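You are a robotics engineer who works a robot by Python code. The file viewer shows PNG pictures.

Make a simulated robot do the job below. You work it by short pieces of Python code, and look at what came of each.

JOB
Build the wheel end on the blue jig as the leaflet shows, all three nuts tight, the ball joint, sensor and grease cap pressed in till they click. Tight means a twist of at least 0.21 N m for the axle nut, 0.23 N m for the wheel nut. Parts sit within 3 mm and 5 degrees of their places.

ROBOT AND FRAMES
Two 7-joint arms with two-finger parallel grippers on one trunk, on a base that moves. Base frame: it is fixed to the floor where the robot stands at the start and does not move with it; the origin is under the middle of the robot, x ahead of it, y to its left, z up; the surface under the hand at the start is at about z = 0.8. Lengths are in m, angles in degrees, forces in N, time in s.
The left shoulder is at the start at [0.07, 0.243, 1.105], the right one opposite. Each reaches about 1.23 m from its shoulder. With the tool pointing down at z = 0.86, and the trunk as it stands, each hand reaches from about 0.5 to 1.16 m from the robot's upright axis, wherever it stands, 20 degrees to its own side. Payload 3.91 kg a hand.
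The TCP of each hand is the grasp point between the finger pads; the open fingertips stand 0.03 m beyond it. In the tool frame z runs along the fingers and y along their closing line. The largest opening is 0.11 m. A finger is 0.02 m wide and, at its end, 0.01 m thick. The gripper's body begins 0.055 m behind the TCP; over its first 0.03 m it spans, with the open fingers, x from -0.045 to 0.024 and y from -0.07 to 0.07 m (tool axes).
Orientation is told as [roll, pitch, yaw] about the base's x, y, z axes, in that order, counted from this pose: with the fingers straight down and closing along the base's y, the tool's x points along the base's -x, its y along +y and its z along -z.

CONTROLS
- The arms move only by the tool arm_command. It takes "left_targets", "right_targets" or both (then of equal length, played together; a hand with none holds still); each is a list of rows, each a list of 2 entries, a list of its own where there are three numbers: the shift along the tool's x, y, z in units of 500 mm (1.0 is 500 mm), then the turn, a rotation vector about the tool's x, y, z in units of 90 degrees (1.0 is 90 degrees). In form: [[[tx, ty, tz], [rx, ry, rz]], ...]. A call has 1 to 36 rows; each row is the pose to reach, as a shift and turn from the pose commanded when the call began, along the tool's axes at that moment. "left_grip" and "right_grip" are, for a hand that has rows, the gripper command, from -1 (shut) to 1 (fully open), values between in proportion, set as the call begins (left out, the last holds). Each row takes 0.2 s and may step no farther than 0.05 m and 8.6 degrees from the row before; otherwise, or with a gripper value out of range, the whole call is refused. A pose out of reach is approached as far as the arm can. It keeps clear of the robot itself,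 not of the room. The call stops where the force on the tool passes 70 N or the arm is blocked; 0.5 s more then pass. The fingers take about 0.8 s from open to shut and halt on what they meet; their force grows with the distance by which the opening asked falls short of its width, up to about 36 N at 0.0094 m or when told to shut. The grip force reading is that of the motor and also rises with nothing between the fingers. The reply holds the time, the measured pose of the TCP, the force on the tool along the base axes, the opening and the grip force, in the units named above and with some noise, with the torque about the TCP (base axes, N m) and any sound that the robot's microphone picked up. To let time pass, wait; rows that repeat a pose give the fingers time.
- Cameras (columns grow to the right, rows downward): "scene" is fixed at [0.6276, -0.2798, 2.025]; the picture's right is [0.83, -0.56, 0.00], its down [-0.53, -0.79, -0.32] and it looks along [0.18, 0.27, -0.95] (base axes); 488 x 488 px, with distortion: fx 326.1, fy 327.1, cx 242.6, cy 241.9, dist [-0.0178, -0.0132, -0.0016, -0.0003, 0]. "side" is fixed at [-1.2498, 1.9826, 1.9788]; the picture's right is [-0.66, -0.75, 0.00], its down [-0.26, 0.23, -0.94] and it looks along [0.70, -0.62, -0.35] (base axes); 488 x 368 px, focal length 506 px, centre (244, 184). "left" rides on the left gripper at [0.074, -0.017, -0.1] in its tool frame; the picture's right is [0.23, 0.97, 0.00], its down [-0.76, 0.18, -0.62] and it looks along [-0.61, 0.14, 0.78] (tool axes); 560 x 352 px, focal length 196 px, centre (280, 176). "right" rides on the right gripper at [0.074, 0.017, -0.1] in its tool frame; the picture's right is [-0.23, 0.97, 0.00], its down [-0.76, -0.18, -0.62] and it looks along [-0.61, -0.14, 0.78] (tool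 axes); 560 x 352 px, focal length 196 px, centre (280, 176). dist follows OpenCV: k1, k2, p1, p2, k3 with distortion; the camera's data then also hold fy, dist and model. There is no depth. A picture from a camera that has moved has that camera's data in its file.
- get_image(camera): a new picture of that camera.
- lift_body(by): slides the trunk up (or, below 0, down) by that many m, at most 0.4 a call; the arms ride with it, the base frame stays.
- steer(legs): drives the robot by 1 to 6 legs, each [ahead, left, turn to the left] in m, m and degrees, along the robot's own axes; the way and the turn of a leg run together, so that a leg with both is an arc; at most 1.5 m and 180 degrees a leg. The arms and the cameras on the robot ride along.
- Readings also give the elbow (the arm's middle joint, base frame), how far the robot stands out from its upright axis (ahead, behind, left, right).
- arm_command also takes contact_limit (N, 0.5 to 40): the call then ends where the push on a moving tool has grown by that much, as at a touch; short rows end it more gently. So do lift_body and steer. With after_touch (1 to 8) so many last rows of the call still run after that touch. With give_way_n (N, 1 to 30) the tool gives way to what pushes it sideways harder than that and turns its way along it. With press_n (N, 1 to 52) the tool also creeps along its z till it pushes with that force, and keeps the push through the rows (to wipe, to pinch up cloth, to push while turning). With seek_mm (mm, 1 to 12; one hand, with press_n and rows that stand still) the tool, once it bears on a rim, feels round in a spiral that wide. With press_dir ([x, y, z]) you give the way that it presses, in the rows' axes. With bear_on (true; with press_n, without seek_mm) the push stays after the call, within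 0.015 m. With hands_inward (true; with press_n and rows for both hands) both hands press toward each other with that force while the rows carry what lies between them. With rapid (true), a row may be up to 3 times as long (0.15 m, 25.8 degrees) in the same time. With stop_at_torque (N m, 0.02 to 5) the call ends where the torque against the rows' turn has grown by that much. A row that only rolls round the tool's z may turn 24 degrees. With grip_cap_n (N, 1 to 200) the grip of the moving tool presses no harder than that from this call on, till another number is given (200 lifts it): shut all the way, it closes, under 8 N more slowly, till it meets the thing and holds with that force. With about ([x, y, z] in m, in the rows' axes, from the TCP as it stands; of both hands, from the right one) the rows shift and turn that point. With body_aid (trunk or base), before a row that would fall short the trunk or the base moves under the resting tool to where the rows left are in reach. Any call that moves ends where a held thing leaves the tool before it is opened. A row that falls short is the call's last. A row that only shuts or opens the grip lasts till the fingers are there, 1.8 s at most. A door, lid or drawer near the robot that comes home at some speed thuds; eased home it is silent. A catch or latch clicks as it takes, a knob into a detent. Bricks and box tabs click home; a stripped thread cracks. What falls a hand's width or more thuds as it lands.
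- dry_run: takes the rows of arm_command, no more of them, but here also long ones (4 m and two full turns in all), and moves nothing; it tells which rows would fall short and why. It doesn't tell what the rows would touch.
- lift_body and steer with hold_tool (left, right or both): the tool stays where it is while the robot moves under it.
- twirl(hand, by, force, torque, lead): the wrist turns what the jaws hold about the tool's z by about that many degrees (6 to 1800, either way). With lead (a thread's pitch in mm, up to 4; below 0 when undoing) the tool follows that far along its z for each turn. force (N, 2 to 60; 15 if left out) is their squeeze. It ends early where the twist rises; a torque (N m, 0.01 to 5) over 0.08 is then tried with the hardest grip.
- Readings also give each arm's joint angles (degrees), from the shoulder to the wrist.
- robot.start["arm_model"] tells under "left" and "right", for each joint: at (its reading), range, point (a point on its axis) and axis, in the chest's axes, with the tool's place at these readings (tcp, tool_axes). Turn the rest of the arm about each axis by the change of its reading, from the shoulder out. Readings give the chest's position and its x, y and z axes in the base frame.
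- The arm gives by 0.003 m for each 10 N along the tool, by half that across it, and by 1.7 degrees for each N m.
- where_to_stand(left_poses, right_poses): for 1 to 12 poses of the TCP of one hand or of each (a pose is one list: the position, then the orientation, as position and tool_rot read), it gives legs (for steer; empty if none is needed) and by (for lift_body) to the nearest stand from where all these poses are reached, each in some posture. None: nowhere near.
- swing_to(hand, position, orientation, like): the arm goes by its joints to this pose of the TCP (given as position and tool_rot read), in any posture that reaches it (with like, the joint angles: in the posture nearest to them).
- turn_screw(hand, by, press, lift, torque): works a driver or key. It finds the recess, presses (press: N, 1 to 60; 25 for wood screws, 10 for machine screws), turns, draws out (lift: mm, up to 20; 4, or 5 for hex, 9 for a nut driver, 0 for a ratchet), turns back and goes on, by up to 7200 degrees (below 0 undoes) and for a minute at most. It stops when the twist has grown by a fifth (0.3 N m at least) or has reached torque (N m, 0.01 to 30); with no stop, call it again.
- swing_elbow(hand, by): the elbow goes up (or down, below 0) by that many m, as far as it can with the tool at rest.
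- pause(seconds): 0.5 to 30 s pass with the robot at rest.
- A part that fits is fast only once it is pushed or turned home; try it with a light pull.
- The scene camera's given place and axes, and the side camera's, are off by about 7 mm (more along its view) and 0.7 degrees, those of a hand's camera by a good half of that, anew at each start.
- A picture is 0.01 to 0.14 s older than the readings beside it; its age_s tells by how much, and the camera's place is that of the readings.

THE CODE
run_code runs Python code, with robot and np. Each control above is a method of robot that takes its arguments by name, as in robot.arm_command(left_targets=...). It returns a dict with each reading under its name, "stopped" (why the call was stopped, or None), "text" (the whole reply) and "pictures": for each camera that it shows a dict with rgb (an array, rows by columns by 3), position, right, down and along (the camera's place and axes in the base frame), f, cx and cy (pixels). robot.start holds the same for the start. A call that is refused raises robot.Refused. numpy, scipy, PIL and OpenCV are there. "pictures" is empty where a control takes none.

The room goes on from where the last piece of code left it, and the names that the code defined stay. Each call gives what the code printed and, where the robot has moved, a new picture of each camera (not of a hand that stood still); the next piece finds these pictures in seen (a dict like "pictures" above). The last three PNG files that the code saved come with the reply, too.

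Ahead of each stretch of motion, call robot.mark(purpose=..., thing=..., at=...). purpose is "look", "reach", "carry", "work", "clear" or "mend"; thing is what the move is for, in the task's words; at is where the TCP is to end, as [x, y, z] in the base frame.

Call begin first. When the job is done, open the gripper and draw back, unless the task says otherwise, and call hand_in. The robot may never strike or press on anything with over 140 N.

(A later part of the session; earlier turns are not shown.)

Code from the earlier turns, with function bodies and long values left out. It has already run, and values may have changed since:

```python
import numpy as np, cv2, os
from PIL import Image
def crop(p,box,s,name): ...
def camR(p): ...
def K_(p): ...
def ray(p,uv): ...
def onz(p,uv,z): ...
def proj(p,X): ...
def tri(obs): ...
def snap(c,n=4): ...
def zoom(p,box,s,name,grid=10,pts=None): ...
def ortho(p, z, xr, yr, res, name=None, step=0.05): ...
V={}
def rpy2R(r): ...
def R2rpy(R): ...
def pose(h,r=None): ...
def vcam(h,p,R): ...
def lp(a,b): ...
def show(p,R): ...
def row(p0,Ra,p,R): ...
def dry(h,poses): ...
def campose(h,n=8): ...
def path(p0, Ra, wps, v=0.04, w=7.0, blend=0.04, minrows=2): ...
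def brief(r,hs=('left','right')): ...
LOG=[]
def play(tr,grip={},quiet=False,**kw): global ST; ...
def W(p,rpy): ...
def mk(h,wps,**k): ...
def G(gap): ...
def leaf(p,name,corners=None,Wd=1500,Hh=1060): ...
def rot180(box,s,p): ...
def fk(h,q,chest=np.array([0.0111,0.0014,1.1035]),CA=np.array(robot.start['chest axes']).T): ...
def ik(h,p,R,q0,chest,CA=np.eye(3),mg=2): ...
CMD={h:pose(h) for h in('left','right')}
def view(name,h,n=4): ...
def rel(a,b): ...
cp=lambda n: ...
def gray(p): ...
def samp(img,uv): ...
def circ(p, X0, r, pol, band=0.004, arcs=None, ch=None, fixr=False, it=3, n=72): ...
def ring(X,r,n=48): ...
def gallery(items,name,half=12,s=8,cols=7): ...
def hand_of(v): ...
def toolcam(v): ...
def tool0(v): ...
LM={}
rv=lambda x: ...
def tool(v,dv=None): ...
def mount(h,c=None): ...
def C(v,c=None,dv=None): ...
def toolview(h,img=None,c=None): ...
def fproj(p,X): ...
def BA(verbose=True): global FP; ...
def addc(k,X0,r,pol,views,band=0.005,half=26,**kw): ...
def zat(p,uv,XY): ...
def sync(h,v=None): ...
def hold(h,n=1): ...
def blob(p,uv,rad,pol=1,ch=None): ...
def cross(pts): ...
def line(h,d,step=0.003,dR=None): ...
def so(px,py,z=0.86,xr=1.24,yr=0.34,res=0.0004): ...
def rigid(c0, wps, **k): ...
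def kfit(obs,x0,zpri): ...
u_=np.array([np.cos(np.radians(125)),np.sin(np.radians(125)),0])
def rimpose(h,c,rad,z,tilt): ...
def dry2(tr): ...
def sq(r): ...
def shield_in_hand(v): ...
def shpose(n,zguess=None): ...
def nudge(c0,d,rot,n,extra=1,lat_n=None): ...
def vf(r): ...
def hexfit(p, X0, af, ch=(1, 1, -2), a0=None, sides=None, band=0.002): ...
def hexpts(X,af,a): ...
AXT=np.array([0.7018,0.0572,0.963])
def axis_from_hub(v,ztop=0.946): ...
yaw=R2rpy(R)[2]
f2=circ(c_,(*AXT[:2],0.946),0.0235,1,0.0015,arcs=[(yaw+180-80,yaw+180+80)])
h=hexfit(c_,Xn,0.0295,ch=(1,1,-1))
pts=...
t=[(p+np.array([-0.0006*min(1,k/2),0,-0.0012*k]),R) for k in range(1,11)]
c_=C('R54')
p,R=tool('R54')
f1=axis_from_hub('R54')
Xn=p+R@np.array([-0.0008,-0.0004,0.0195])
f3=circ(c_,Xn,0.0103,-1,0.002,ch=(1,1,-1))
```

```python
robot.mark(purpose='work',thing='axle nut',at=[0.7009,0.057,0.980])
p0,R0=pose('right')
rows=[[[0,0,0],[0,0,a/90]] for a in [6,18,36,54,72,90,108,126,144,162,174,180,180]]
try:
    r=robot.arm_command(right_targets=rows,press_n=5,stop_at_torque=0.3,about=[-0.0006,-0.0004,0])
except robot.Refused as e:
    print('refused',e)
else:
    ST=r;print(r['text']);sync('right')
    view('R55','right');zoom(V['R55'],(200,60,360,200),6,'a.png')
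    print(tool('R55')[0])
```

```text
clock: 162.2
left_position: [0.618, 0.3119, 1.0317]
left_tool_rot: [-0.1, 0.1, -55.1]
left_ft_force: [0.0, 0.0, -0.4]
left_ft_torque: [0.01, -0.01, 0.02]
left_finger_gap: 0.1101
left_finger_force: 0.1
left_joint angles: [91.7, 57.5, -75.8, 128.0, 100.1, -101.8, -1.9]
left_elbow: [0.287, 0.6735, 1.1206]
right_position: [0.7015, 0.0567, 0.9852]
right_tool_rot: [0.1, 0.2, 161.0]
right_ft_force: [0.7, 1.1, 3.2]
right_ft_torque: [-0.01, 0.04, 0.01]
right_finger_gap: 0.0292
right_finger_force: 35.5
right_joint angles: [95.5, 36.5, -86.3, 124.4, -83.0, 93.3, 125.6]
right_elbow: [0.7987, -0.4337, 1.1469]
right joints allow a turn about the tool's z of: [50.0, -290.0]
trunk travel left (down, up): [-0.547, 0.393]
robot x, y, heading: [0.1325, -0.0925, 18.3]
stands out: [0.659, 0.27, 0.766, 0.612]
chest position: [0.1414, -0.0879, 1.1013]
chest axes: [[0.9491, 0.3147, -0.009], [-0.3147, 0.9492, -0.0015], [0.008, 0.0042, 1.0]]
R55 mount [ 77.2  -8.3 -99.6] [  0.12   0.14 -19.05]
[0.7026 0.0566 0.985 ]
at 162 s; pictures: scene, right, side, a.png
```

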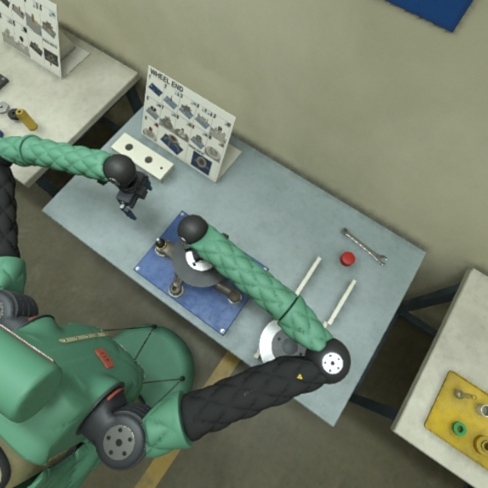

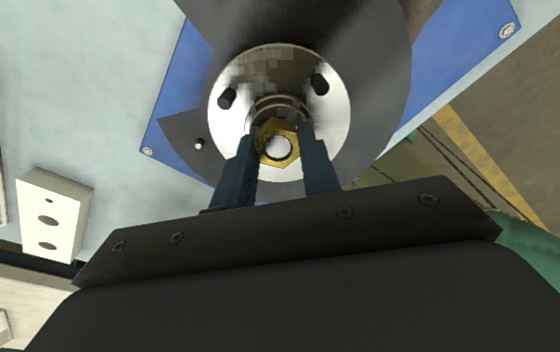

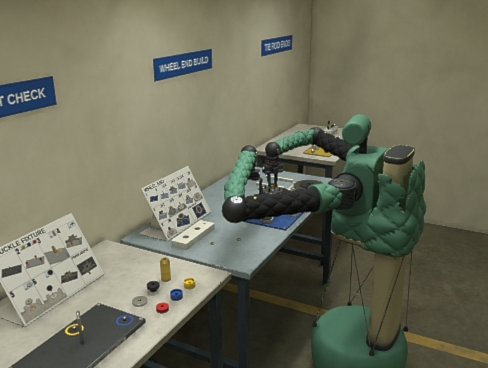

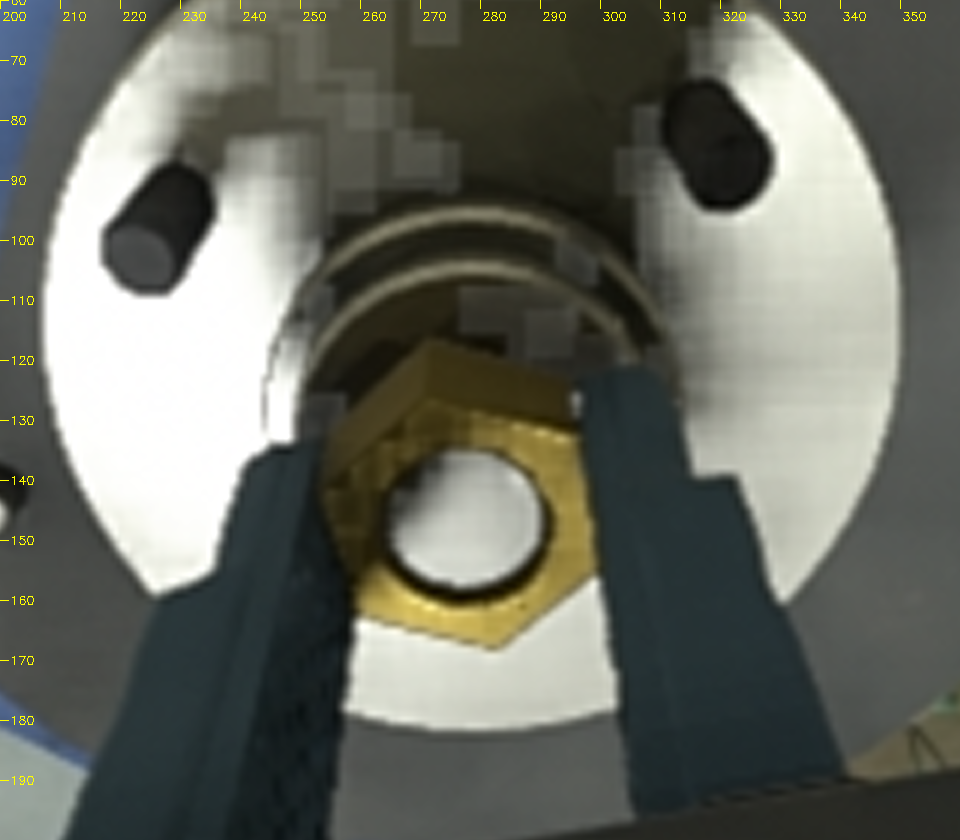

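```python
c=V['R55'];print(c['position'],c['right'],c['down'],c['along'])
c=robot.get_image(camera='right');print({k:v for k,v in c.items() if k not in('pictures',)}); 
c=c['pictures']['right'];print({k:v for k,v in c.items() if k!='rgb'})
print(pose('right'))
```

```text
[0.7671 0.0161 1.0852] [-0.5334 -0.8459  0.0007] [-0.6638  0.419   0.6195] [-0.5243  0.33   -0.785 ]
{'stopped': None, 'text': 'taken', 'taken': ''}
{'position': array([0.7671, 0.0161, 1.0852]), 'right': array([-0.5334, -0.8459,  0.0007]), 'down': array([-0.6638,  0.419 ,  0.6195]), 'along': array([-0.5243,  0.33  , -0.785 ]), 'f': 196.2, 'cx': 280.0, 'cy': 176.0, 'age_s': 0.096}
(array([0.7015, 0.0567, 0.9852]), array([[ 0.7869, -0.617 ,  0.003 ],
       [-0.617 , -0.7869, -0.0052],
       [ 0.0056,  0.0023, -1.    ]]))
at 162 s; pictures: none, as the robot has not moved
```

```python
R0=np.diag([-1.,1,-1])
sync('right');view('R55','right')
c_=C('R55');p,R=tool('R55');print(p,R2rpy(R))
f1=circ(c_,(*AXT[:2],0.934),0.0565,0,0.003,arcs=[(R2rpy(R)[2]+180-95,R2rpy(R)[2]+180+95)]);print('flange',f1['X'],f1['r'],f1['rms'])
Xn=p+R@np.array([-0.0008,-0.0004,0.0195]);print('nut',Xn)
print(CMD)
```

```text
R55 mount [ 75.6  17.2 -99.7] [-0.03  0.22  0.05]
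[0.7026 0.0566 0.985 ] [  0.0723   0.2332 160.9649]
flange [0.7031 0.0555 0.934 ] 0.056788850507044304 0.0002296398617720949
nut [0.7021 0.0572 0.9655]
{'left': (array([0.62, 0.31, 1.03]), array([[-0.5736,  0.8192, -0.    ],
       [ 0.8192,  0.5736,  0.    ],
       [ 0.    ,  0.    , -1.    ]])), 'right': (array([0.7015, 0.0567, 0.9852]), array([[ 0.9455, -0.3256,  0.0027],
       [-0.3256, -0.9455, -0.0028],
       [ 0.0035,  0.0017, -1.    ]]))}
at 162 s; pictures: none, as the robot has not moved
```

```python
robot.mark(purpose='work',thing='axle nut',at=[0.7013,0.0568,0.980])
r=robot.twirl(hand='right',by=1440,force=15,torque=0.35,lead=2.0)
ST=r;print(brief(r,['right']));sync('right')
view('R56','right');zoom(V['R56'],(200,60,360,200),6,'a.png');print(tool('R56')[0])
```

```text
t=229.6 stopped=None
 right p=[0.7013, 0.0576, 0.9809] rpy=[0.2, -0.9, 130.7] F=[-0.1, -0.5, -0.1] T=[0.01, -0.03, 0.01] gap=0.0453 gf=0.0
   q=[78.2, 33.6, -67.8, 124.3, -89.4, 107.6, 156.5] elbow=[0.7989, -0.4101, 1.0183]
 fingers rolled: 1110.0 | strokes: 7
R56 mount [  74.2   16.3 -100.2] [ 0.06  0.13 -0.09]
[0.702  0.0578 0.981 ]
at 230 s; pictures: scene, right, side, a.png
```

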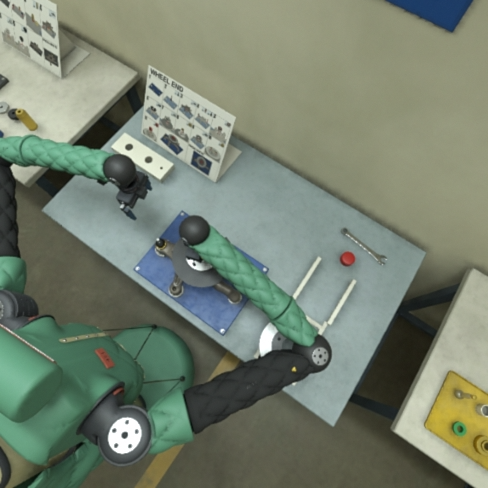

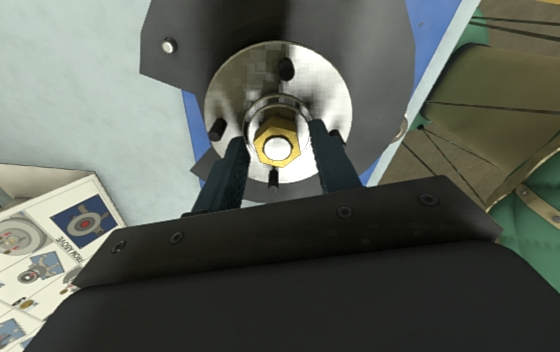

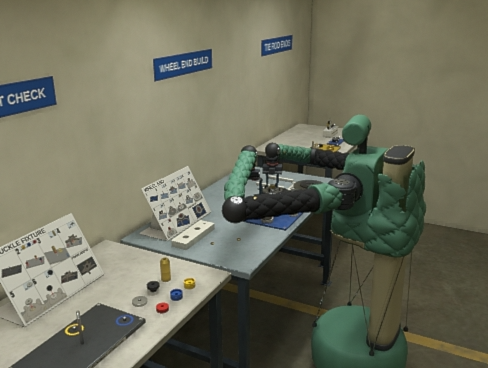

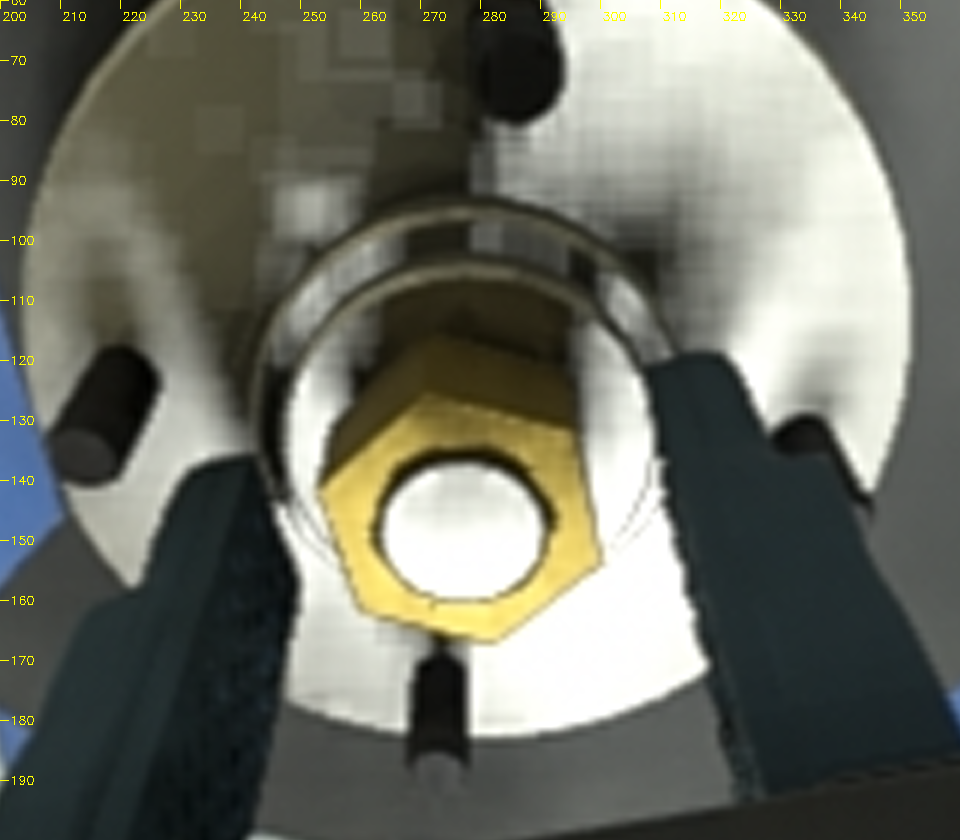

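```python
print(r['text']);print([k for k in r.keys()])
c_=C('R56');p,R=tool('R56')
f1=circ(c_,(*AXT[:2],0.934),0.0565,0,0.003,arcs=[(R2rpy(R)[2]+180-95,R2rpy(R)[2]+180+95)]);print('flange',f1['X'],f1['r'],f1['rms'])
for z in(0.959,0.9605,0.962):
    h=hexfit(c_,(*f1['X'][:2],z),0.0295,ch=(1,1,-2));print(z,h)
ax=circ(c_,(*f1['X'][:2],0.963),0.01,1,0.002);print(ax['X'],ax['r'])
for uv in[(215,136),(286,72.5),(273,189)]:
    X=onz(c_,uv,0.9555);d=X[:2]-f1['X'][:2];print(X,np.linalg.norm(d),np.degrees(np.arctan2(d[1],d[0])))
```

```text
clock: 229.6
left_position: [0.618, 0.3119, 1.0317]
left_tool_rot: [-0.1, 0.1, -55.1]
left_ft_force: [0.3, 0.1, -0.5]
left_mean force: [-0.06, 0.11, -0.11]
left_ft_torque: [0.03, 0.0, -0.02]
left_finger_gap: 0.1101
left_finger_force: 0.0
left_joint angles: [91.8, 57.5, -75.7, 128.0, 100.2, -101.8, -1.8]
left_elbow: [0.287, 0.6735, 1.1206]
right_position: [0.7013, 0.0576, 0.9809]
right_tool_rot: [0.2, -0.9, 130.7]
right_ft_force: [-0.1, -0.5, -0.1]
right_mean force: [-0.1, -0.26, -0.3]
right_ft_torque: [0.01, -0.03, 0.01]
right_finger_gap: 0.0453
right_finger_force: 0.0
right_joint angles: [78.2, 33.6, -67.8, 124.3, -89.4, 107.6, 156.5]
right_elbow: [0.7989, -0.4101, 1.0183]
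trunk travel left (down, up): [-0.547, 0.393]
robot x, y, heading: [0.1324, -0.0925, 18.3]
stands out: [0.659, 0.27, 0.766, 0.602]
chest position: [0.1423, -0.0874, 1.0999]
chest axes: [[0.9491, 0.3147, -0.009], [-0.3148, 0.9492, -0.0015], [0.0081, 0.0043, 1.0]]
fingers rolled: 1110.0
strokes: 7
['stopped', 'text', 'clock', 'left_position', 'left_tool_rot', 'left_ft_force', 'left_mean force', 'left_ft_torque', 'left_finger_gap', 'left_finger_force', 'left_joint angles', 'left_elbow', 'right_position', 'right_tool_rot', 'right_ft_force', 'right_mean force', 'right_ft_torque', 'right_finger_gap', 'right_finger_force', 'right_joint angles', 'right_elbow', 'trunk travel left (down, up)', 'robot x, y, heading', 'stands out', 'chest position', 'chest axes', 'fingers rolled', 'strokes', 'pictures']
flange [0.7024 0.0568 0.934 ] 0.05716709187944431 0.0002499582913945732
0.959 {'X': array([0.7012, 0.0599, 0.959 ]), 'af': np.float64(0.030155335922964505), 'a': np.float64(39.959902864349274), 'score': np.float64(70.9475326538086)}
0.9605 {'X': array([0.7016, 0.0591, 0.9605]), 'af': np.float64(0.02977584034801339), 'a': np.float64(40.02086529091591), 'score': np.float64(71.77769470214844)}
0.962 {'X': array([0.702 , 0.0582, 0.962 ]), 'af': np.float64(0.029401417227642095), 'a': np.float64(40.08913689314558), 'score': np.float64(72.6255874633789)}
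[0.7019 0.0584 0.963 ] 0.009043656176560576
[0.743  0.0729 0.9555] 0.04371914289745402 21.61684495862866
[0.7182 0.0151 0.9555] 0.04454896405803036 -69.17109081999412
[0.6848 0.0999 0.9555] 0.04655829646332061 112.1324891981378
at 230 s; pictures: none, as the robot has not moved
```

```python
r=robot.twirl(hand='right',by=720,force=15,torque=0.35,lead=1.5)
ST=r;print(r['text']);sync('right')
view('R57','right');zoom(V['R57'],(200,60,360,200),6,'a.png');print(tool('R57')[0])
```

```text
clock: 253.2
left_position: [0.618, 0.3119, 1.0316]
left_tool_rot: [-0.1, 0.1, -55.1]
left_ft_force: [-0.9, 0.0, 0.1]
left_mean force: [0.14, -0.47, 0.12]
left_ft_torque: [-0.01, 0.02, 0.0]
left_finger_gap: 0.1101
left_finger_force: 0.1
left_joint angles: [91.8, 57.5, -75.7, 128.0, 100.2, -101.8, -1.8]
left_elbow: [0.287, 0.6735, 1.1206]
right_position: [0.703, 0.0572, 0.9789]
right_tool_rot: [-0.3, -0.2, -161.6]
right_ft_force: [0.9, -0.1, -0.8]
right_mean force: [0.24, 0.52, -0.03]
right_ft_torque: [-0.04, 0.0, 0.06]
right_finger_gap: 0.0456
right_finger_force: 0.0
right_joint angles: [77.6, 33.3, -67.3, 124.3, -90.1, 108.5, 88.9]
right_elbow: [0.7989, -0.4068, 1.0131]
trunk travel left (down, up): [-0.546, 0.394]
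robot x, y, heading: [0.1324, -0.0925, 18.3]
stands out: [0.689, 0.27, 0.766, 0.599]
chest position: [0.1423, -0.0874, 1.0999]
chest axes: [[0.9491, 0.3147, -0.009], [-0.3148, 0.9492, -0.0015], [0.0081, 0.0043, 1.0]]
fingers rolled: 128.0
strokes: 3
stopped: the twist at the wrist rose to the torque asked for
R57 mount [ 74.   16.6 -99.4] [-0.08  0.13  0.02]
[0.7031 0.0577 0.9786]
at 253 s; pictures: scene, right, side, a.png
```

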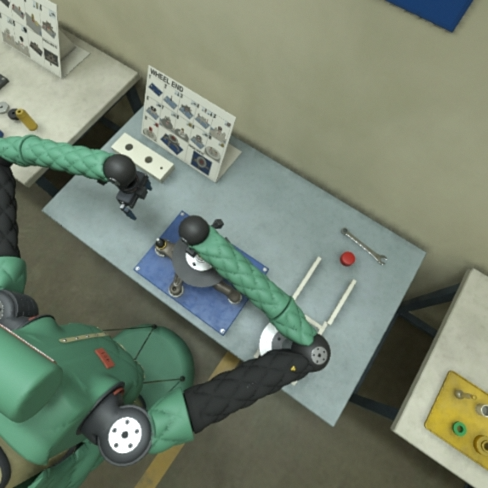

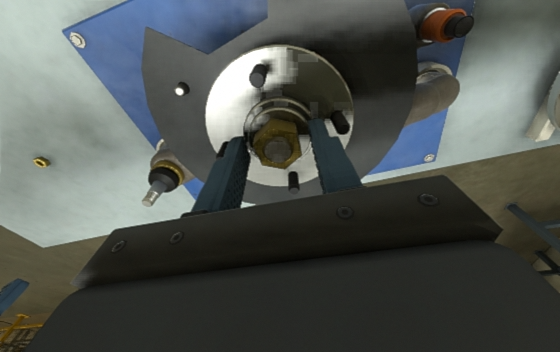

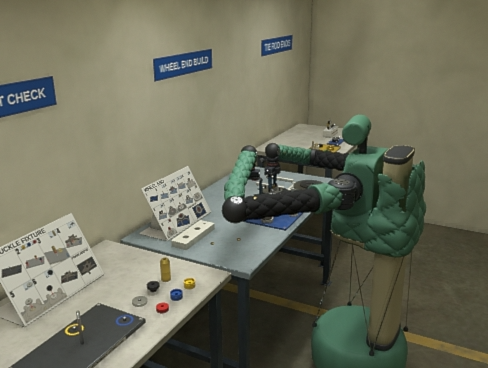

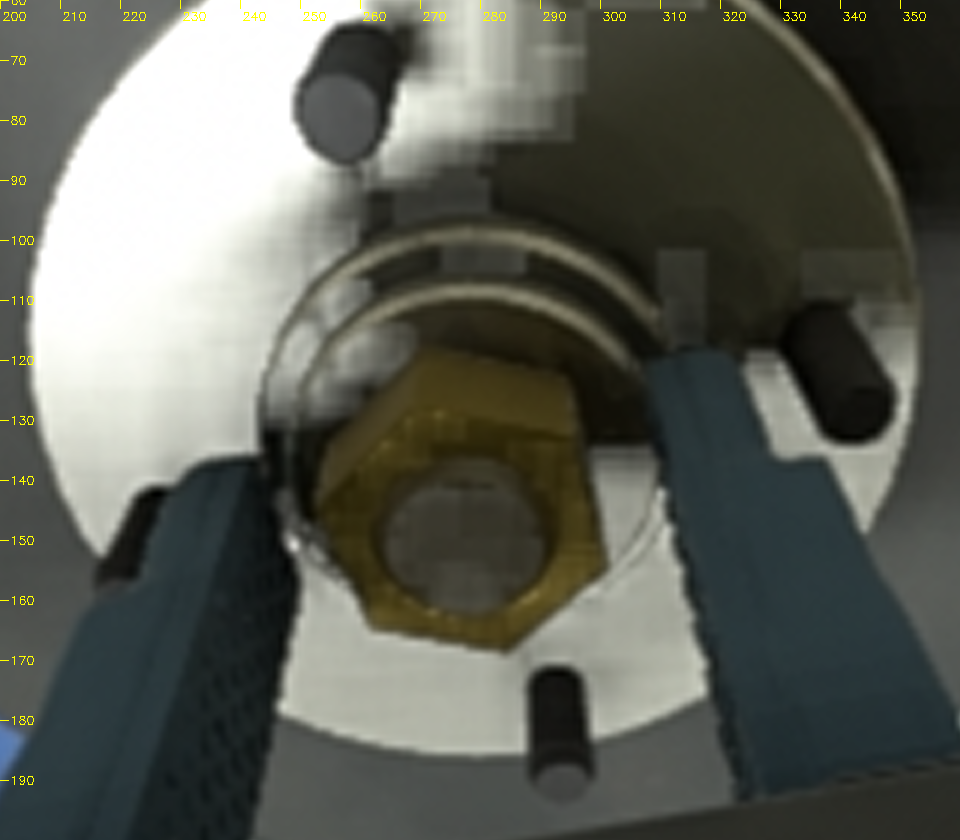

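```python
c_=C('R57');p,R=tool('R57')
f1=circ(c_,(*AXT[:2],0.934),0.0565,0,0.003,arcs=[(R2rpy(R)[2]+180-95,R2rpy(R)[2]+180+95)]);print('flange',f1['X'],f1['r'],f1['rms'])
for uv in[(256.5,80),(293.5,190.3),(342.5,128)]:
    X=onz(c_,uv,0.9555);d=X[:2]-f1['X'][:2];print(X,np.linalg.norm(d),np.degrees(np.arctan2(d[1],d[0])))
DC=np.array([0.7873,-0.3707,0.8368])
it=[]
for v in V:
    try:
        c=C(v);uv=proj(c,DC)[0];d=(DC-c['position'])@c['along']
        H,Wd=V[v]['rgb'].shape[:2]
        if d>0 and 0<uv[0]<Wd and 0<uv[1]<H:
            it.append((v,uv.round(0),round(d,2)))
    except Exception as e: pass
print(it)
```

```text
flange [0.7023 0.0564 0.934 ] 0.057580243936445556 0.00016293489635406042
[0.744  0.0732 0.9555] 0.044928786348254895 21.911054906519826
[0.6606 0.0408 0.9555] 0.0445839039102411 -159.50042981339445
[0.7196 0.0158 0.9555] 0.044138376085562085 -66.9150033247637
[('S0', array([289., 346.]), np.float64(1.14)), ('R0', array([203., 124.]), np.float64(0.44)), ('D0', array([308., 182.]), np.float64(3.29)), ('S1', array([289., 346.]), np.float64(1.14)), ('R1', array([203., 124.]), np.float64(0.44)), ('R2', array([95., 28.]), np.float64(0.33)), ('S2', array([289., 346.]), np.float64(1.14)), ('S3', array([289., 346.]), np.float64(1.14)), ('D3', array([308., 182.]), np.float64(3.29)), ('S4', array([289., 346.]), np.float64(1.14)), ('D4', array([308., 182.]), np.float64(3.29)), ('R7', array([122., 229.]), np.float64(0.39)), ('S7', array([289., 346.]), np.float64(1.14)), ('R8', array([124., 258.]), np.float64(0.39)), ('R9', array([123., 258.]), np.float64(0.39)), ('R10', array([292., 293.]), np.float64(0.47)), ('S10', array([289., 346.]), np.float64(1.14)), ('R11', array([113., 227.]), np.float64(0.47)), ('S11', array([289., 346.]), np.float64(1.14)), ('R12',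 array([ 19., 302.]), np.float64(0.31)), ('S12', array([289., 346.]), np.float64(1.14)), ('R13', array([ 15., 302.]), np.float64(0.31)), ('R14', array([ 34., 285.]), np.float64(0.33)), ('S14', array([289., 346.]), np.float64(1.14)), ('R15', array([288., 275.]), np.float64(0.37)), ('L15', array([163., 315.]), np.float64(0.5)), ('S15', array([289., 346.]), np.float64(1.14)), ('R16', array([288., 294.]), np.float64(0.34)), ('L16', array([156., 331.]), np.float64(0.48)), ('S16', array([289., 346.]), np.float64(1.14)), ('R17', array([288., 295.]), np.float64(0.34)), ('L17', array([156., 333.]), np.float64(0.48)), ('R18', array([37., 98.]), np.float64(0.24)), ('S18', array([289., 346.]), np.float64(1.14)), ('L21', array([135., 279.]), np.float64(0.52)), ('S21', array([289., 346.]), np.float64(1.14)), ('D21', array([308., 182.]), np.float64(3.29)), ('L22', array([123., 299.]), np.float64(0.48)), ('L25', array([124., 205.]), np.float64(0.34)), ('S25', array([289., 346.]), np.float64(1.14)), ('L26', array([119., 216.]), np.float64(0.32)), ('S27', array([289., 346.]), np.float64(1.14)), ('L28', array([110., 224.]), np.float64(0.31)), ('L29', array([112., 318.]), np.float64(0.55)), ('L30', array([ 94., 350.]), np.float64(0.5)), ('L31', array([ 94., 350.]), np.float64(0.5)), ('L32', array([129., 247.]), np.float64(0.41)), ('S32', array([289., 346.]), np.float64(1.14)), ('L33', array([127., 250.]), np.float64(0.41)), ('L34', array([121., 260.]), np.float64(0.39)), ('L35', array([121., 260.]), np.float64(0.39)), ('S36', array([289., 346.]), np.float64(1.14)), ('L40', array([164., 282.]), np.float64(0.51)), ('R40', array([229., 263.]), np.float64(0.4)), ('S40', array([289., 346.]), np.float64(1.14)), ('L41', array([165., 285.]), np.float64(0.5)), ('R41', array([231., 265.]), np.float64(0.4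)), ('S41', array([289., 346.]), np.float64(1.14)), ('L42', array([164., 288.]), np.float64(0.5)), ('R42', array([230., 270.]), np.float64(0.39)), ('S42', array([289., 346.]), np.float64(1.14)), ('L43', array([166., 284.]), np.float64(0.51)), ('R43', array([230., 271.]), np.float64(0.38)), ('L44', array([146., 344.]), np.float64(0.76)), ('S44', array([289., 346.]), np.float64(1.14)), ('L47', array([219., 237.]), np.float64(0.56)), ('S47', array([289., 346.]), np.float64(1.14)), ('D47', array([308., 182.]), np.float64(3.29)), ('L48', array([211., 269.]), np.float64(0.48)), ('L49', array([158., 278.]), np.float64(0.64)), ('S49', array([289., 346.]), np.float64(1.14)), ('R51', array([137., 232.]), np.float64(0.44)), ('R52', array([136., 234.]), np.float64(0.44)), ('R53', array([134., 237.]), np.float64(0.43)), ('R54', array([133., 239.]), np.float64(0.42))]
at 253 s; pictures: none, as the robot has not moved
```

```python
T=[]
for v,half in[('R0',70),('R2',70),('R7',80),('R18',70),('L25',90),('R12',70),('S1',50),('R11',70)]:
    uv=proj(C(v),DC)[0];u,w=int(uv[0]),int(uv[1])
    o=zoom(V[v],(u-half,w-half,u+half,w+half),400/(2*half),None,20);o=cv2.resize(o,(400,400));cv2.putText(o,v,(300,390),0,0.7,(255,0,255),2);T.append(o)
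Image.fromarray(np.vstack([np.hstack(T[:4]),np.hstack(T[4:])])).save('a.png')
```

```text
at 253 s; pictures: a.png
```

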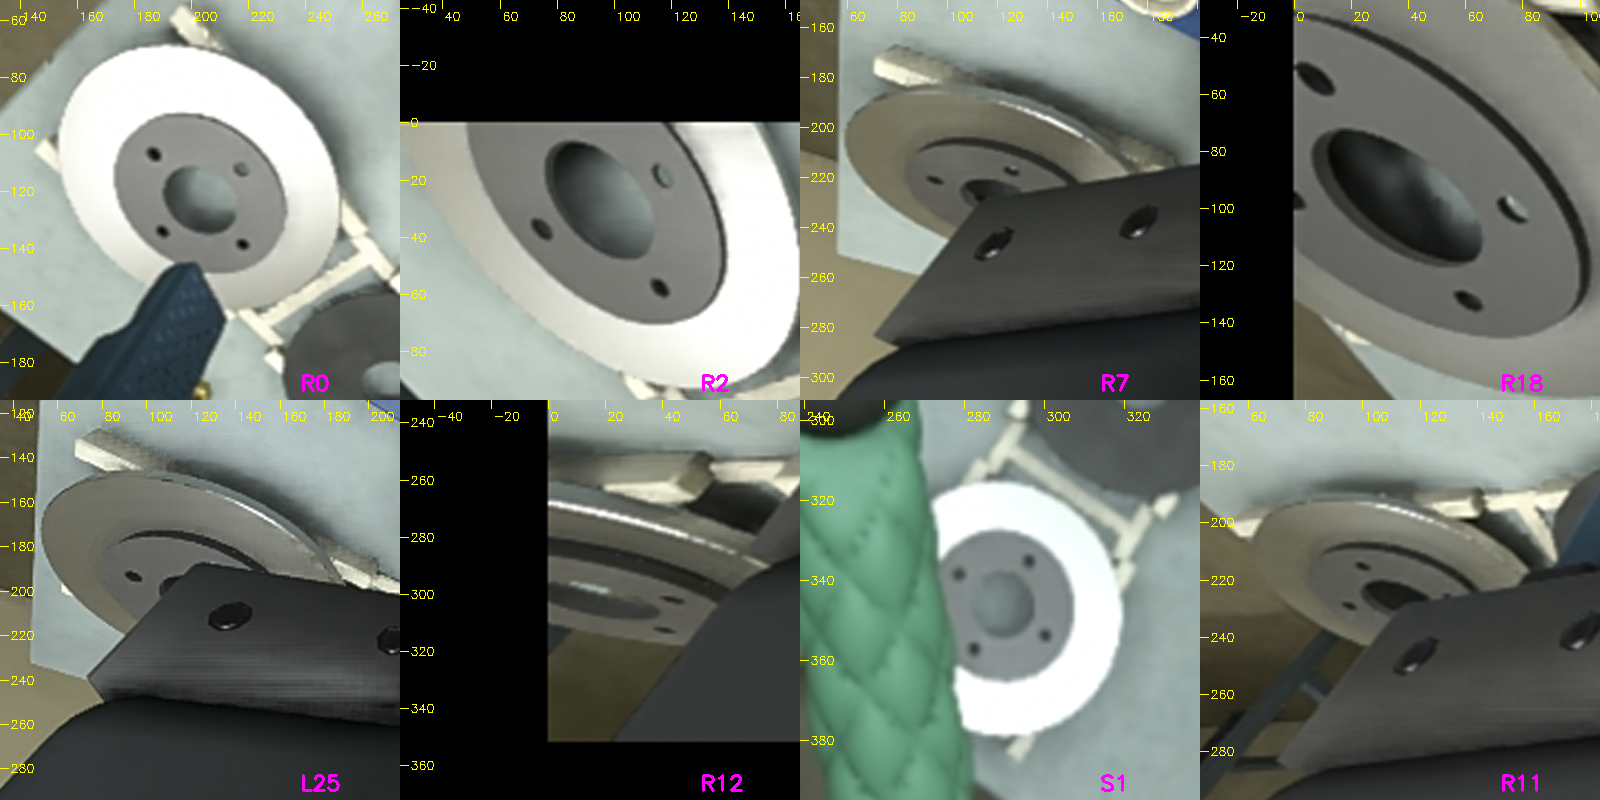

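```python
for v in['R0','S1','R2']:
    c=C(v)
    for z in(0.826,0.830,0.834):
        f=circ(c,(*DC[:2],z),0.107,1,0.008,n=120)
        print(v,z,'outer',f['X'].round(4),round(f['r'],4),round(f['rms'],5),f['n'])
    f=circ(c,DC,0.064,-1,0.006,n=120);print(v,'hat',f['X'].round(4),round(f['r'],4),round(f['rms'],5))
    f=circ(c,DC,0.028,0,0.003,n=60);print(v,'hole',f['X'].round(4),round(f['r'],4),round(f['rms'],5))
T=[]
for v,box in[('L25',(45,125,205,215)),('R12',(0,235,107,295)),('R7',(50,165,190,244)),('R11',(50,175,174,245))]:
    c=C(v);pts=np.vstack([proj(c,ring(np.r_[DC[:2],0.831],0.1075)),proj(c,ring(np.r_[DC[:2],0.8368],0.063))])
    o=zoom(V[v],box,800/(box[2]-box[0]),None,20,pts=pts);T.append(cv2.resize(o,(800,450)))
Image.fromarray(np.vstack([np.hstack(T[:2]),np.hstack(T[2:])])).save('a.png')
```

```text
R0 0.826 outer [ 0.7872 -0.3719  0.826 ] 0.1075 0.00048 111
R0 0.83 outer [ 0.7859 -0.3699  0.83  ] 0.1065 0.0005 111
R0 0.834 outer [ 0.7846 -0.3679  0.834 ] 0.1055 0.00045 111
R0 hat [ 0.7862 -0.3693  0.8368] 0.0655 0.00053
R0 hole [ 0.7867 -0.3707  0.8368] 0.0281 0.00018
S1 0.826 outer [ 0.7863 -0.3707  0.826 ] 0.1081 0.00054 104
S1 0.83 outer [ 0.7857 -0.3705  0.83  ] 0.1078 0.00059 104
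S1 0.834 outer [ 0.7853 -0.3702  0.834 ] 0.1074 0.00056 103
S1 hat [ 0.787  -0.3707  0.8368] 0.0641 0.00019
S1 hole [ 0.7875 -0.3708  0.8368] 0.0285 0.00026
R2 0.826 outer [ 0.7876 -0.3726  0.826 ] 0.1078 0.00025 72
R2 0.83 outer [ 0.7873 -0.3697  0.83  ] 0.1067 0.00026 72
R2 0.834 outer [ 0.7869 -0.3667  0.834 ] 0.1057 0.00025 72
R2 hat [ 0.7859 -0.3691  0.8368] 0.0667 0.00035
R2 hole [ 0.7876 -0.3709  0.8368] 0.0282 0.00017
at 253 s; pictures: a.png
```

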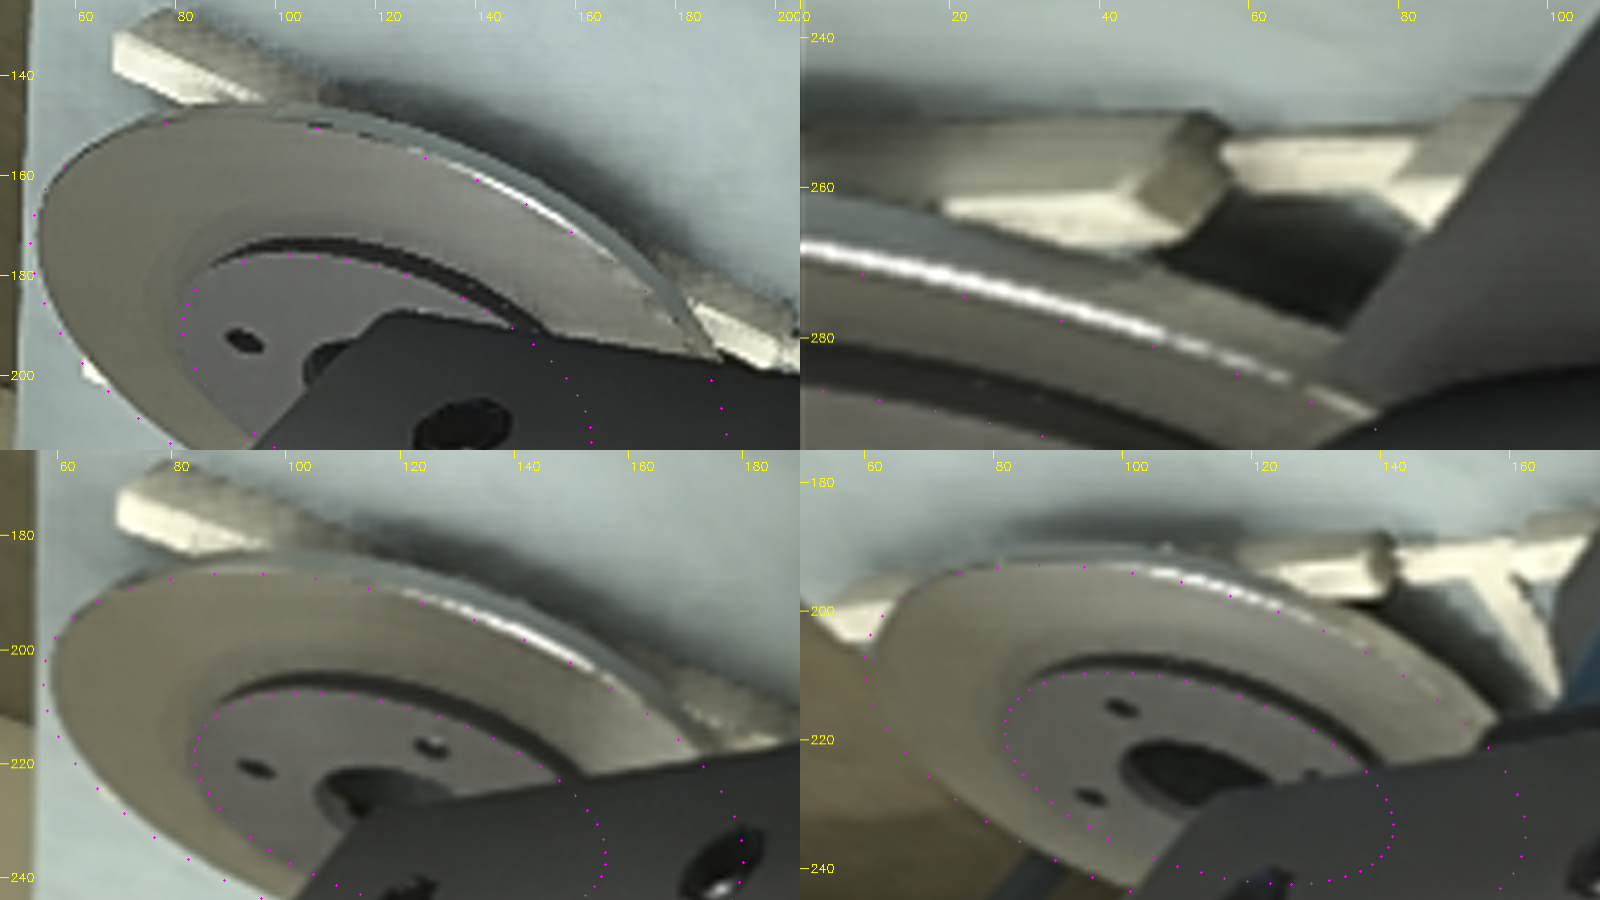

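```python
for i,r_ in enumerate(LOG):
    if abs(r_['left_finger_gap']-0.072)<0.004 and abs(r_['right_finger_gap']-0.072)<0.004:
        print(i,r_['clock'],r_['stopped'] and r_['stopped'][:30])
        for h in('left','right'): print('   ',h,r_[h+'_position'],r_[h+'_tool_rot'],r_[h+'_ft_force'],r_[h+'_ft_torque'],r_[h+'_joint angles'])
DC=np.array([0.7872,-0.3708,0.8368])
o1=ortho(C('R0'),0.82,(0.62,0.96),(-0.54,-0.20),0.0005,None)
o2=ortho(C('S1'),0.82,(0.62,0.96),(-0.54,-0.20),0.0005,None)
def pix(X): return (int(round((-0.20-X[1])/0.0005)),int(round((0.96-X[0])/0.0005)))
w_=np.array([-u_[1],u_[0],0])
for o in(o1,o2):
    for s in(1,-1):
        for t in(1,-1):
            P=[DC+s*u_*a+t*w_*b for a,b in[(0.100,0.036),(0.130,0.036),(0.130,0.046),(0.100,0.046)]]
            cv2.polylines(o,[np.array([pix(x) for x in P])],True,(255,0,0),1)
Image.fromarray(np.hstack([o1,o2])).save('a.png')
for v in['R18','R2']:
    for k in['dhF','dhL','dhN','dhR']:
        try:
            f=circ(C(v),LM[k],0.0055,0,0.002,n=36);print(v,k,f['X'].round(4),round(f['r'],4))
        except Exception as e: pass
```

```text
46 109.9 None
    left [0.9514, -0.1876, 0.8444] [0.0, -2.7, -54.4] [-6.3, 7.6, 0.7] [0.19, 0.14, 0.25] [85.0, -5.9, -89.7, 72.9, 84.2, -86.2, 6.2]
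    right [1.0857, -0.3773, 0.8441] [-0.3, 2.4, -55.9] [4.8, -7.2, -0.2] [-0.17, -0.1, -0.36] [81.9, 65.0, -84.6, 86.3, -91.3, 87.5, -84.7]
47 111.1 None
    left [0.9537, -0.1867, 0.8439] [0.2, -2.1, -54.1] [-12.0, 17.3, 2.2] [0.18, 0.5, -0.26] [85.0, -6.2, -89.8, 72.3, 84.2, -86.7, 6.1]
    right [1.086, -0.3774, 0.8443] [-0.2, 2.0, -56.2] [11.8, -15.4, 1.2] [-0.39, -0.27, 0.18] [81.9, 65.0, -84.5, 86.4, -91.8, 87.4, -84.2]
48 112.5 None
    left [0.953, -0.1867, 0.8732] [0.3, -1.9, -54.1] [-12.0, 18.0, -0.6] [0.51, 0.22, -0.32] [86.4, -6.2, -88.3, 72.7, 85.0, -88.6, 6.4]
    right [1.086, -0.3765, 0.8734] [0.1, 2.1, -56.1] [13.4, -17.3, -2.5] [-0.48, -0.33, 0.21] [83.5, 65.2, -83.5, 86.8, -91.4, 89.7, -84.1]
49 119.3 None
    left [0.6323, 0.1518, 0.95] [0.5, -1.7, -53.5] [-12.7, 20.5, -1.8] [0.57, 0.25, -0.11] [87.8, 41.9, -81.5, 131.4, 91.9, -94.9, 17.6]
    right [0.7691, -0.0346, 0.9509] [-0.3, 1.6, -55.4] [13.0, -21.9, -1.0] [-0.55, -0.27, 0.54] [89.5, 48.5, -83.7, 124.2, -86.3, 93.7, -30.3]
50 120.8 None
    left [0.6332, 0.1497, 0.9429] [0.3, -1.7, -54.0] [-12.3, 19.3, -1.3] [0.49, 0.23, -0.05] [87.3, 41.7, -81.9, 131.3, 91.2, -94.6, 17.1]
    right [0.7667, -0.0394, 0.9434] [-0.3, 1.6, -56.1] [12.1, -19.5, -0.8] [-0.52, -0.31, 0.4] [89.0, 48.9, -83.9, 124.6, -86.9, 93.4, -29.8]
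51 122.1 None
    left [0.633, 0.1507, 0.9367] [0.4, -1.7, -54.0] [-12.5, 19.2, -1.3] [0.47, 0.28, -0.17] [86.8, 41.7, -82.2, 131.5, 90.5, -94.3, 17.1]
    right [0.7668, -0.0397, 0.9371] [-0.3, 1.6, -56.1] [12.7, -18.6, -1.3] [-0.48, -0.31, 0.36] [88.6, 49.0, -84.1, 124.7, -87.4, 93.1, -29.8]
52 123.0 None
    left [0.6342, 0.1503, 0.9343] [0.4, -1.9, -54.1] [-12.5, 20.8, 7.4] [0.38, 0.29, -0.05] [86.5, 41.8, -82.3, 131.3, 90.2, -94.1, 16.9]
    right [0.7676, -0.039, 0.9347] [-0.3, 1.7, -56.1] [12.2, -20.7, 4.4] [-0.52, -0.15, 0.38] [88.3, 48.9, -84.3, 124.5, -87.7, 92.9, -30.0]
53 124.7 None
    left [0.6267, 0.1571, 0.9354] [0.2, -3.0, -54.0] [-0.4, -0.2, -0.3] [0.02, -0.03, 0.02] [86.2, 43.2, -81.7, 132.4, 90.1, -93.3, 16.6]
    right [0.7724, -0.0468, 0.9344] [-0.2, 2.8, -56.6] [0.7, -0.4, 0.0] [-0.01, 0.02, -0.03] [87.9, 50.3, -83.7, 124.6, -87.2, 92.2, -30.8]
R18 dhF [ 0.8292 -0.3545  0.8368] 0.0055
R18 dhL [ 0.7713 -0.3291  0.8367] 0.0053
R18 dhR [ 0.8034 -0.4127  0.8368] 0.0052
R2 dhF [ 0.8296 -0.3548  0.8368] 0.0051
R2 dhL [ 0.7713 -0.3288  0.8367] 0.0056
R2 dhR [ 0.8038 -0.4127  0.8368] 0.0053
at 253 s; pictures: a.png
```

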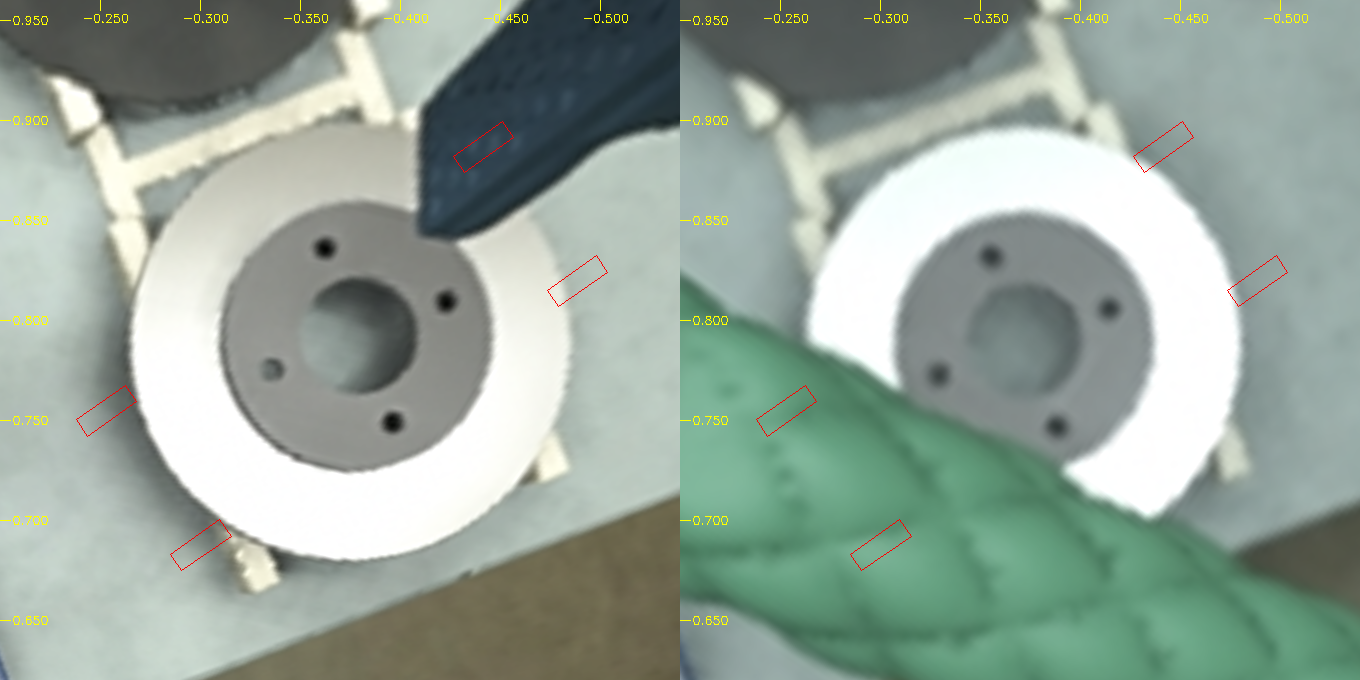

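```python
view('S57','scene',8)
c=C('S57');pts=proj(c,ring(np.r_[DC[:2],0.8295],0.1065))
zoom(V['S57'],(240,295,340,395),7,'a.png',pts=pts)
# plate thickness from the centre hole's lower edge
c=C('R18');T=[]
for z in(0.8368,0.8308):
    T.append(proj(c,ring(np.r_[DC[:2],z],0.0282)))
zoom(V['R18'],(0,60,90,135),9,'b.png',pts=np.vstack(T))
A2=122.;u2=np.array([np.cos(np.radians(A2)),np.sin(np.radians(A2)),0]);w2=np.array([-u2[1],u2[0],0])
def rim2(h,c,rad,z,tilt):
    s=1 if h=='left' else -1
    return (np.r_[c[:2],z]+s*rad*u2,rpy2R((0,0,A2-180))@rv([0,-s*tilt,0]))
for h in('left','right'):
    p,R=rim2(h,DC,0.1154,0.843,9);print(h,p,R[:,2]@u2)
    P=[rim2(h,DC,0.13,1.0,9),rim2(h,DC,0.127,0.843,9),rim2(h,DC,0.11,0.843,9),rim2(h,DC,0.11,1.0,9),rim2(h,AXT,0.11,1.0,9),rim2(h,AXT,0.11,0.946,9)]
    print(dry(h,P))
```

```text
left [ 0.726  -0.2729  0.843 ] -0.15643446504023084
left hand would fall short: row 1, 2, 3, 4, 5 (row 1: the arm would meet the other arm; short by 0.387 m and 7.0 degrees; another posture of the arm reaches the last pose; with body_aid the robot looks for a place from which the rows are in reach)
right [ 0.8484 -0.4687  0.843 ] 0.15643446504023084
every row is in reach
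at 253 s; pictures: scene, side, a.png, b.png
```

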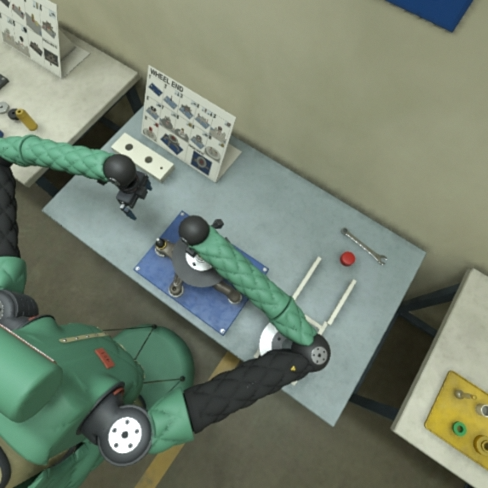

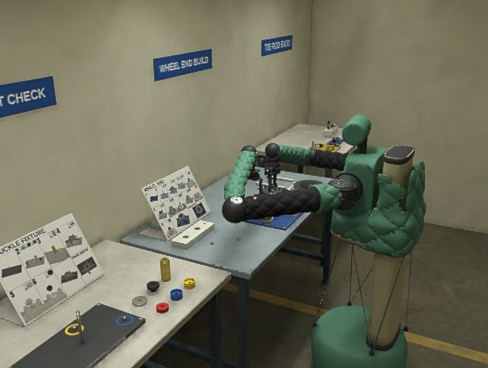

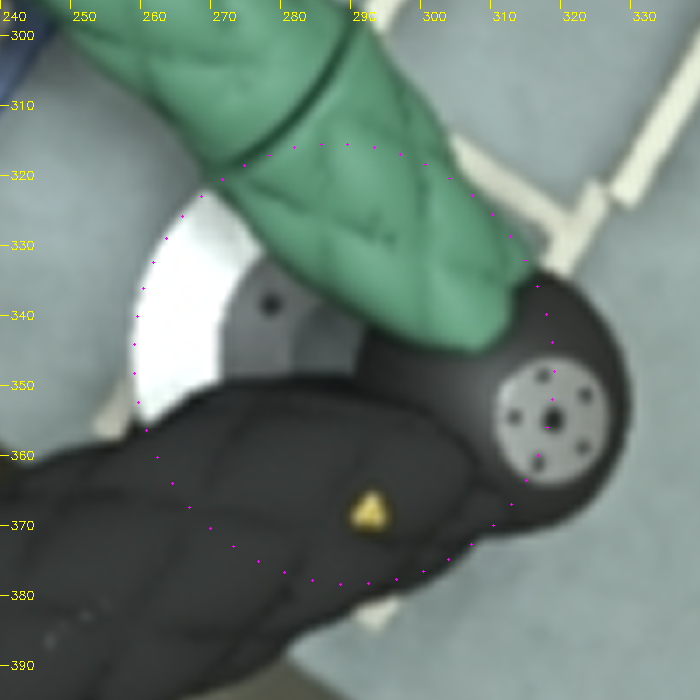

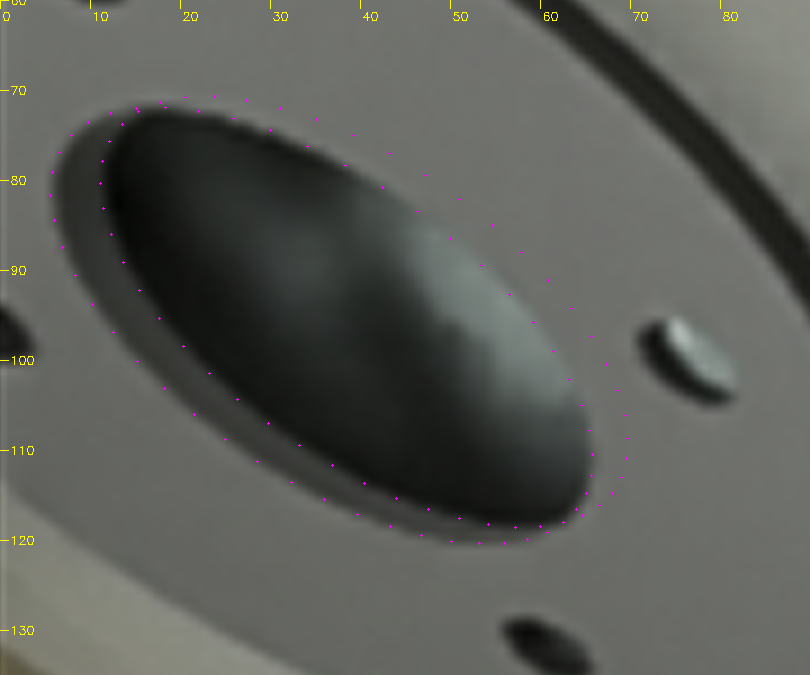

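```python
TILT=9.
sync('right','R57')
p,R=CMD['right']
pr,Rr=rim2('right',DC,0.127,0.8432,TILT);pl,Rl=rim2('left',DC,0.127,0.8432,TILT)
tR=mk('right',[(p+[0,0,0.05],R),(pr+[-0.01,0.03,0.12],Rr),(pr+[0,0,0.04],Rr),(pr,Rr)],v=0.04,blend=0.04)
tL=mk('left',[(np.array([0.69,-0.10,1.03]),Rl),(pl+[0,0.005,0.08],Rl),(pl,Rl)],v=0.035,blend=0.05)
print(len(tR),len(tL))
tL=hold('left',max(0,len(tR)-len(tL)))+tL
print(dry2({'left':tL,'right':tR}))
for a,b in zip(tL,tR): print(a[0].round(3),b[0].round(3),R2rpy(b[1]).round(0),round(np.linalg.norm(a[0]-b[0]),3))
```

```text
21 21
every row is in reach
[0.623 0.29  1.03 ] [0.703 0.058 1.002] [  -0.   -0. -162.] 0.247
[0.629 0.256 1.03 ] [0.706 0.046 1.025] [  -0.   -0. -160.] 0.223
[0.635 0.222 1.03 ] [0.715 0.015 1.023] [  -1.    0. -153.] 0.222
[0.641 0.188 1.03 ] [ 0.724 -0.018  1.019] [  -1.    1. -146.] 0.222
[0.647 0.154 1.03 ] [ 0.733 -0.051  1.015] [  -2.    2. -140.] 0.222
[0.652 0.12  1.03 ] [ 0.743 -0.083  1.01 ] [  -2.    2. -133.] 0.223
[0.658 0.086 1.03 ] [ 0.752 -0.116  1.006] [  -2.    3. -126.] 0.224
[0.664 0.052 1.03 ] [ 0.761 -0.149  1.002] [  -2.    3. -119.] 0.225
[0.67  0.018 1.03 ] [ 0.77  -0.182  0.998] [  -2.    4. -113.] 0.226
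[ 0.676 -0.016  1.03 ] [ 0.779 -0.215  0.993] [  -2.    5. -106.] 0.227
[ 0.681 -0.05   1.03 ] [ 0.788 -0.247  0.989] [ -2.   6. -99.] 0.228
[ 0.687 -0.083  1.027] [ 0.798 -0.28   0.985] [ -2.   6. -93.] 0.23
[ 0.693 -0.114  1.017] [ 0.807 -0.313  0.981] [ -2.   7. -86.] 0.232
[ 0.698 -0.143  1.001] [ 0.816 -0.346  0.976] [ -1.   7. -79.] 0.236
[ 0.703 -0.171  0.982] [ 0.825 -0.379  0.972] [ -1.   8. -72.] 0.241
[ 0.709 -0.2    0.963] [ 0.834 -0.412  0.968] [ -1.   9. -66.] 0.246
[ 0.714 -0.228  0.944] [ 0.842 -0.44   0.957] [ -0.   9. -59.] 0.249
[ 0.718 -0.249  0.921] [ 0.848 -0.46   0.932] [  0.   9. -58.] 0.248
[ 0.72  -0.26   0.891] [ 0.853 -0.473  0.896] [  0.   9. -58.] 0.252
[ 0.72  -0.262  0.857] [ 0.854 -0.479  0.859] [  0.   9. -58.] 0.255
[ 0.72  -0.263  0.843] [ 0.854 -0.479  0.843] [  0.   9. -58.] 0.254
at 253 s; pictures: scene, side
```

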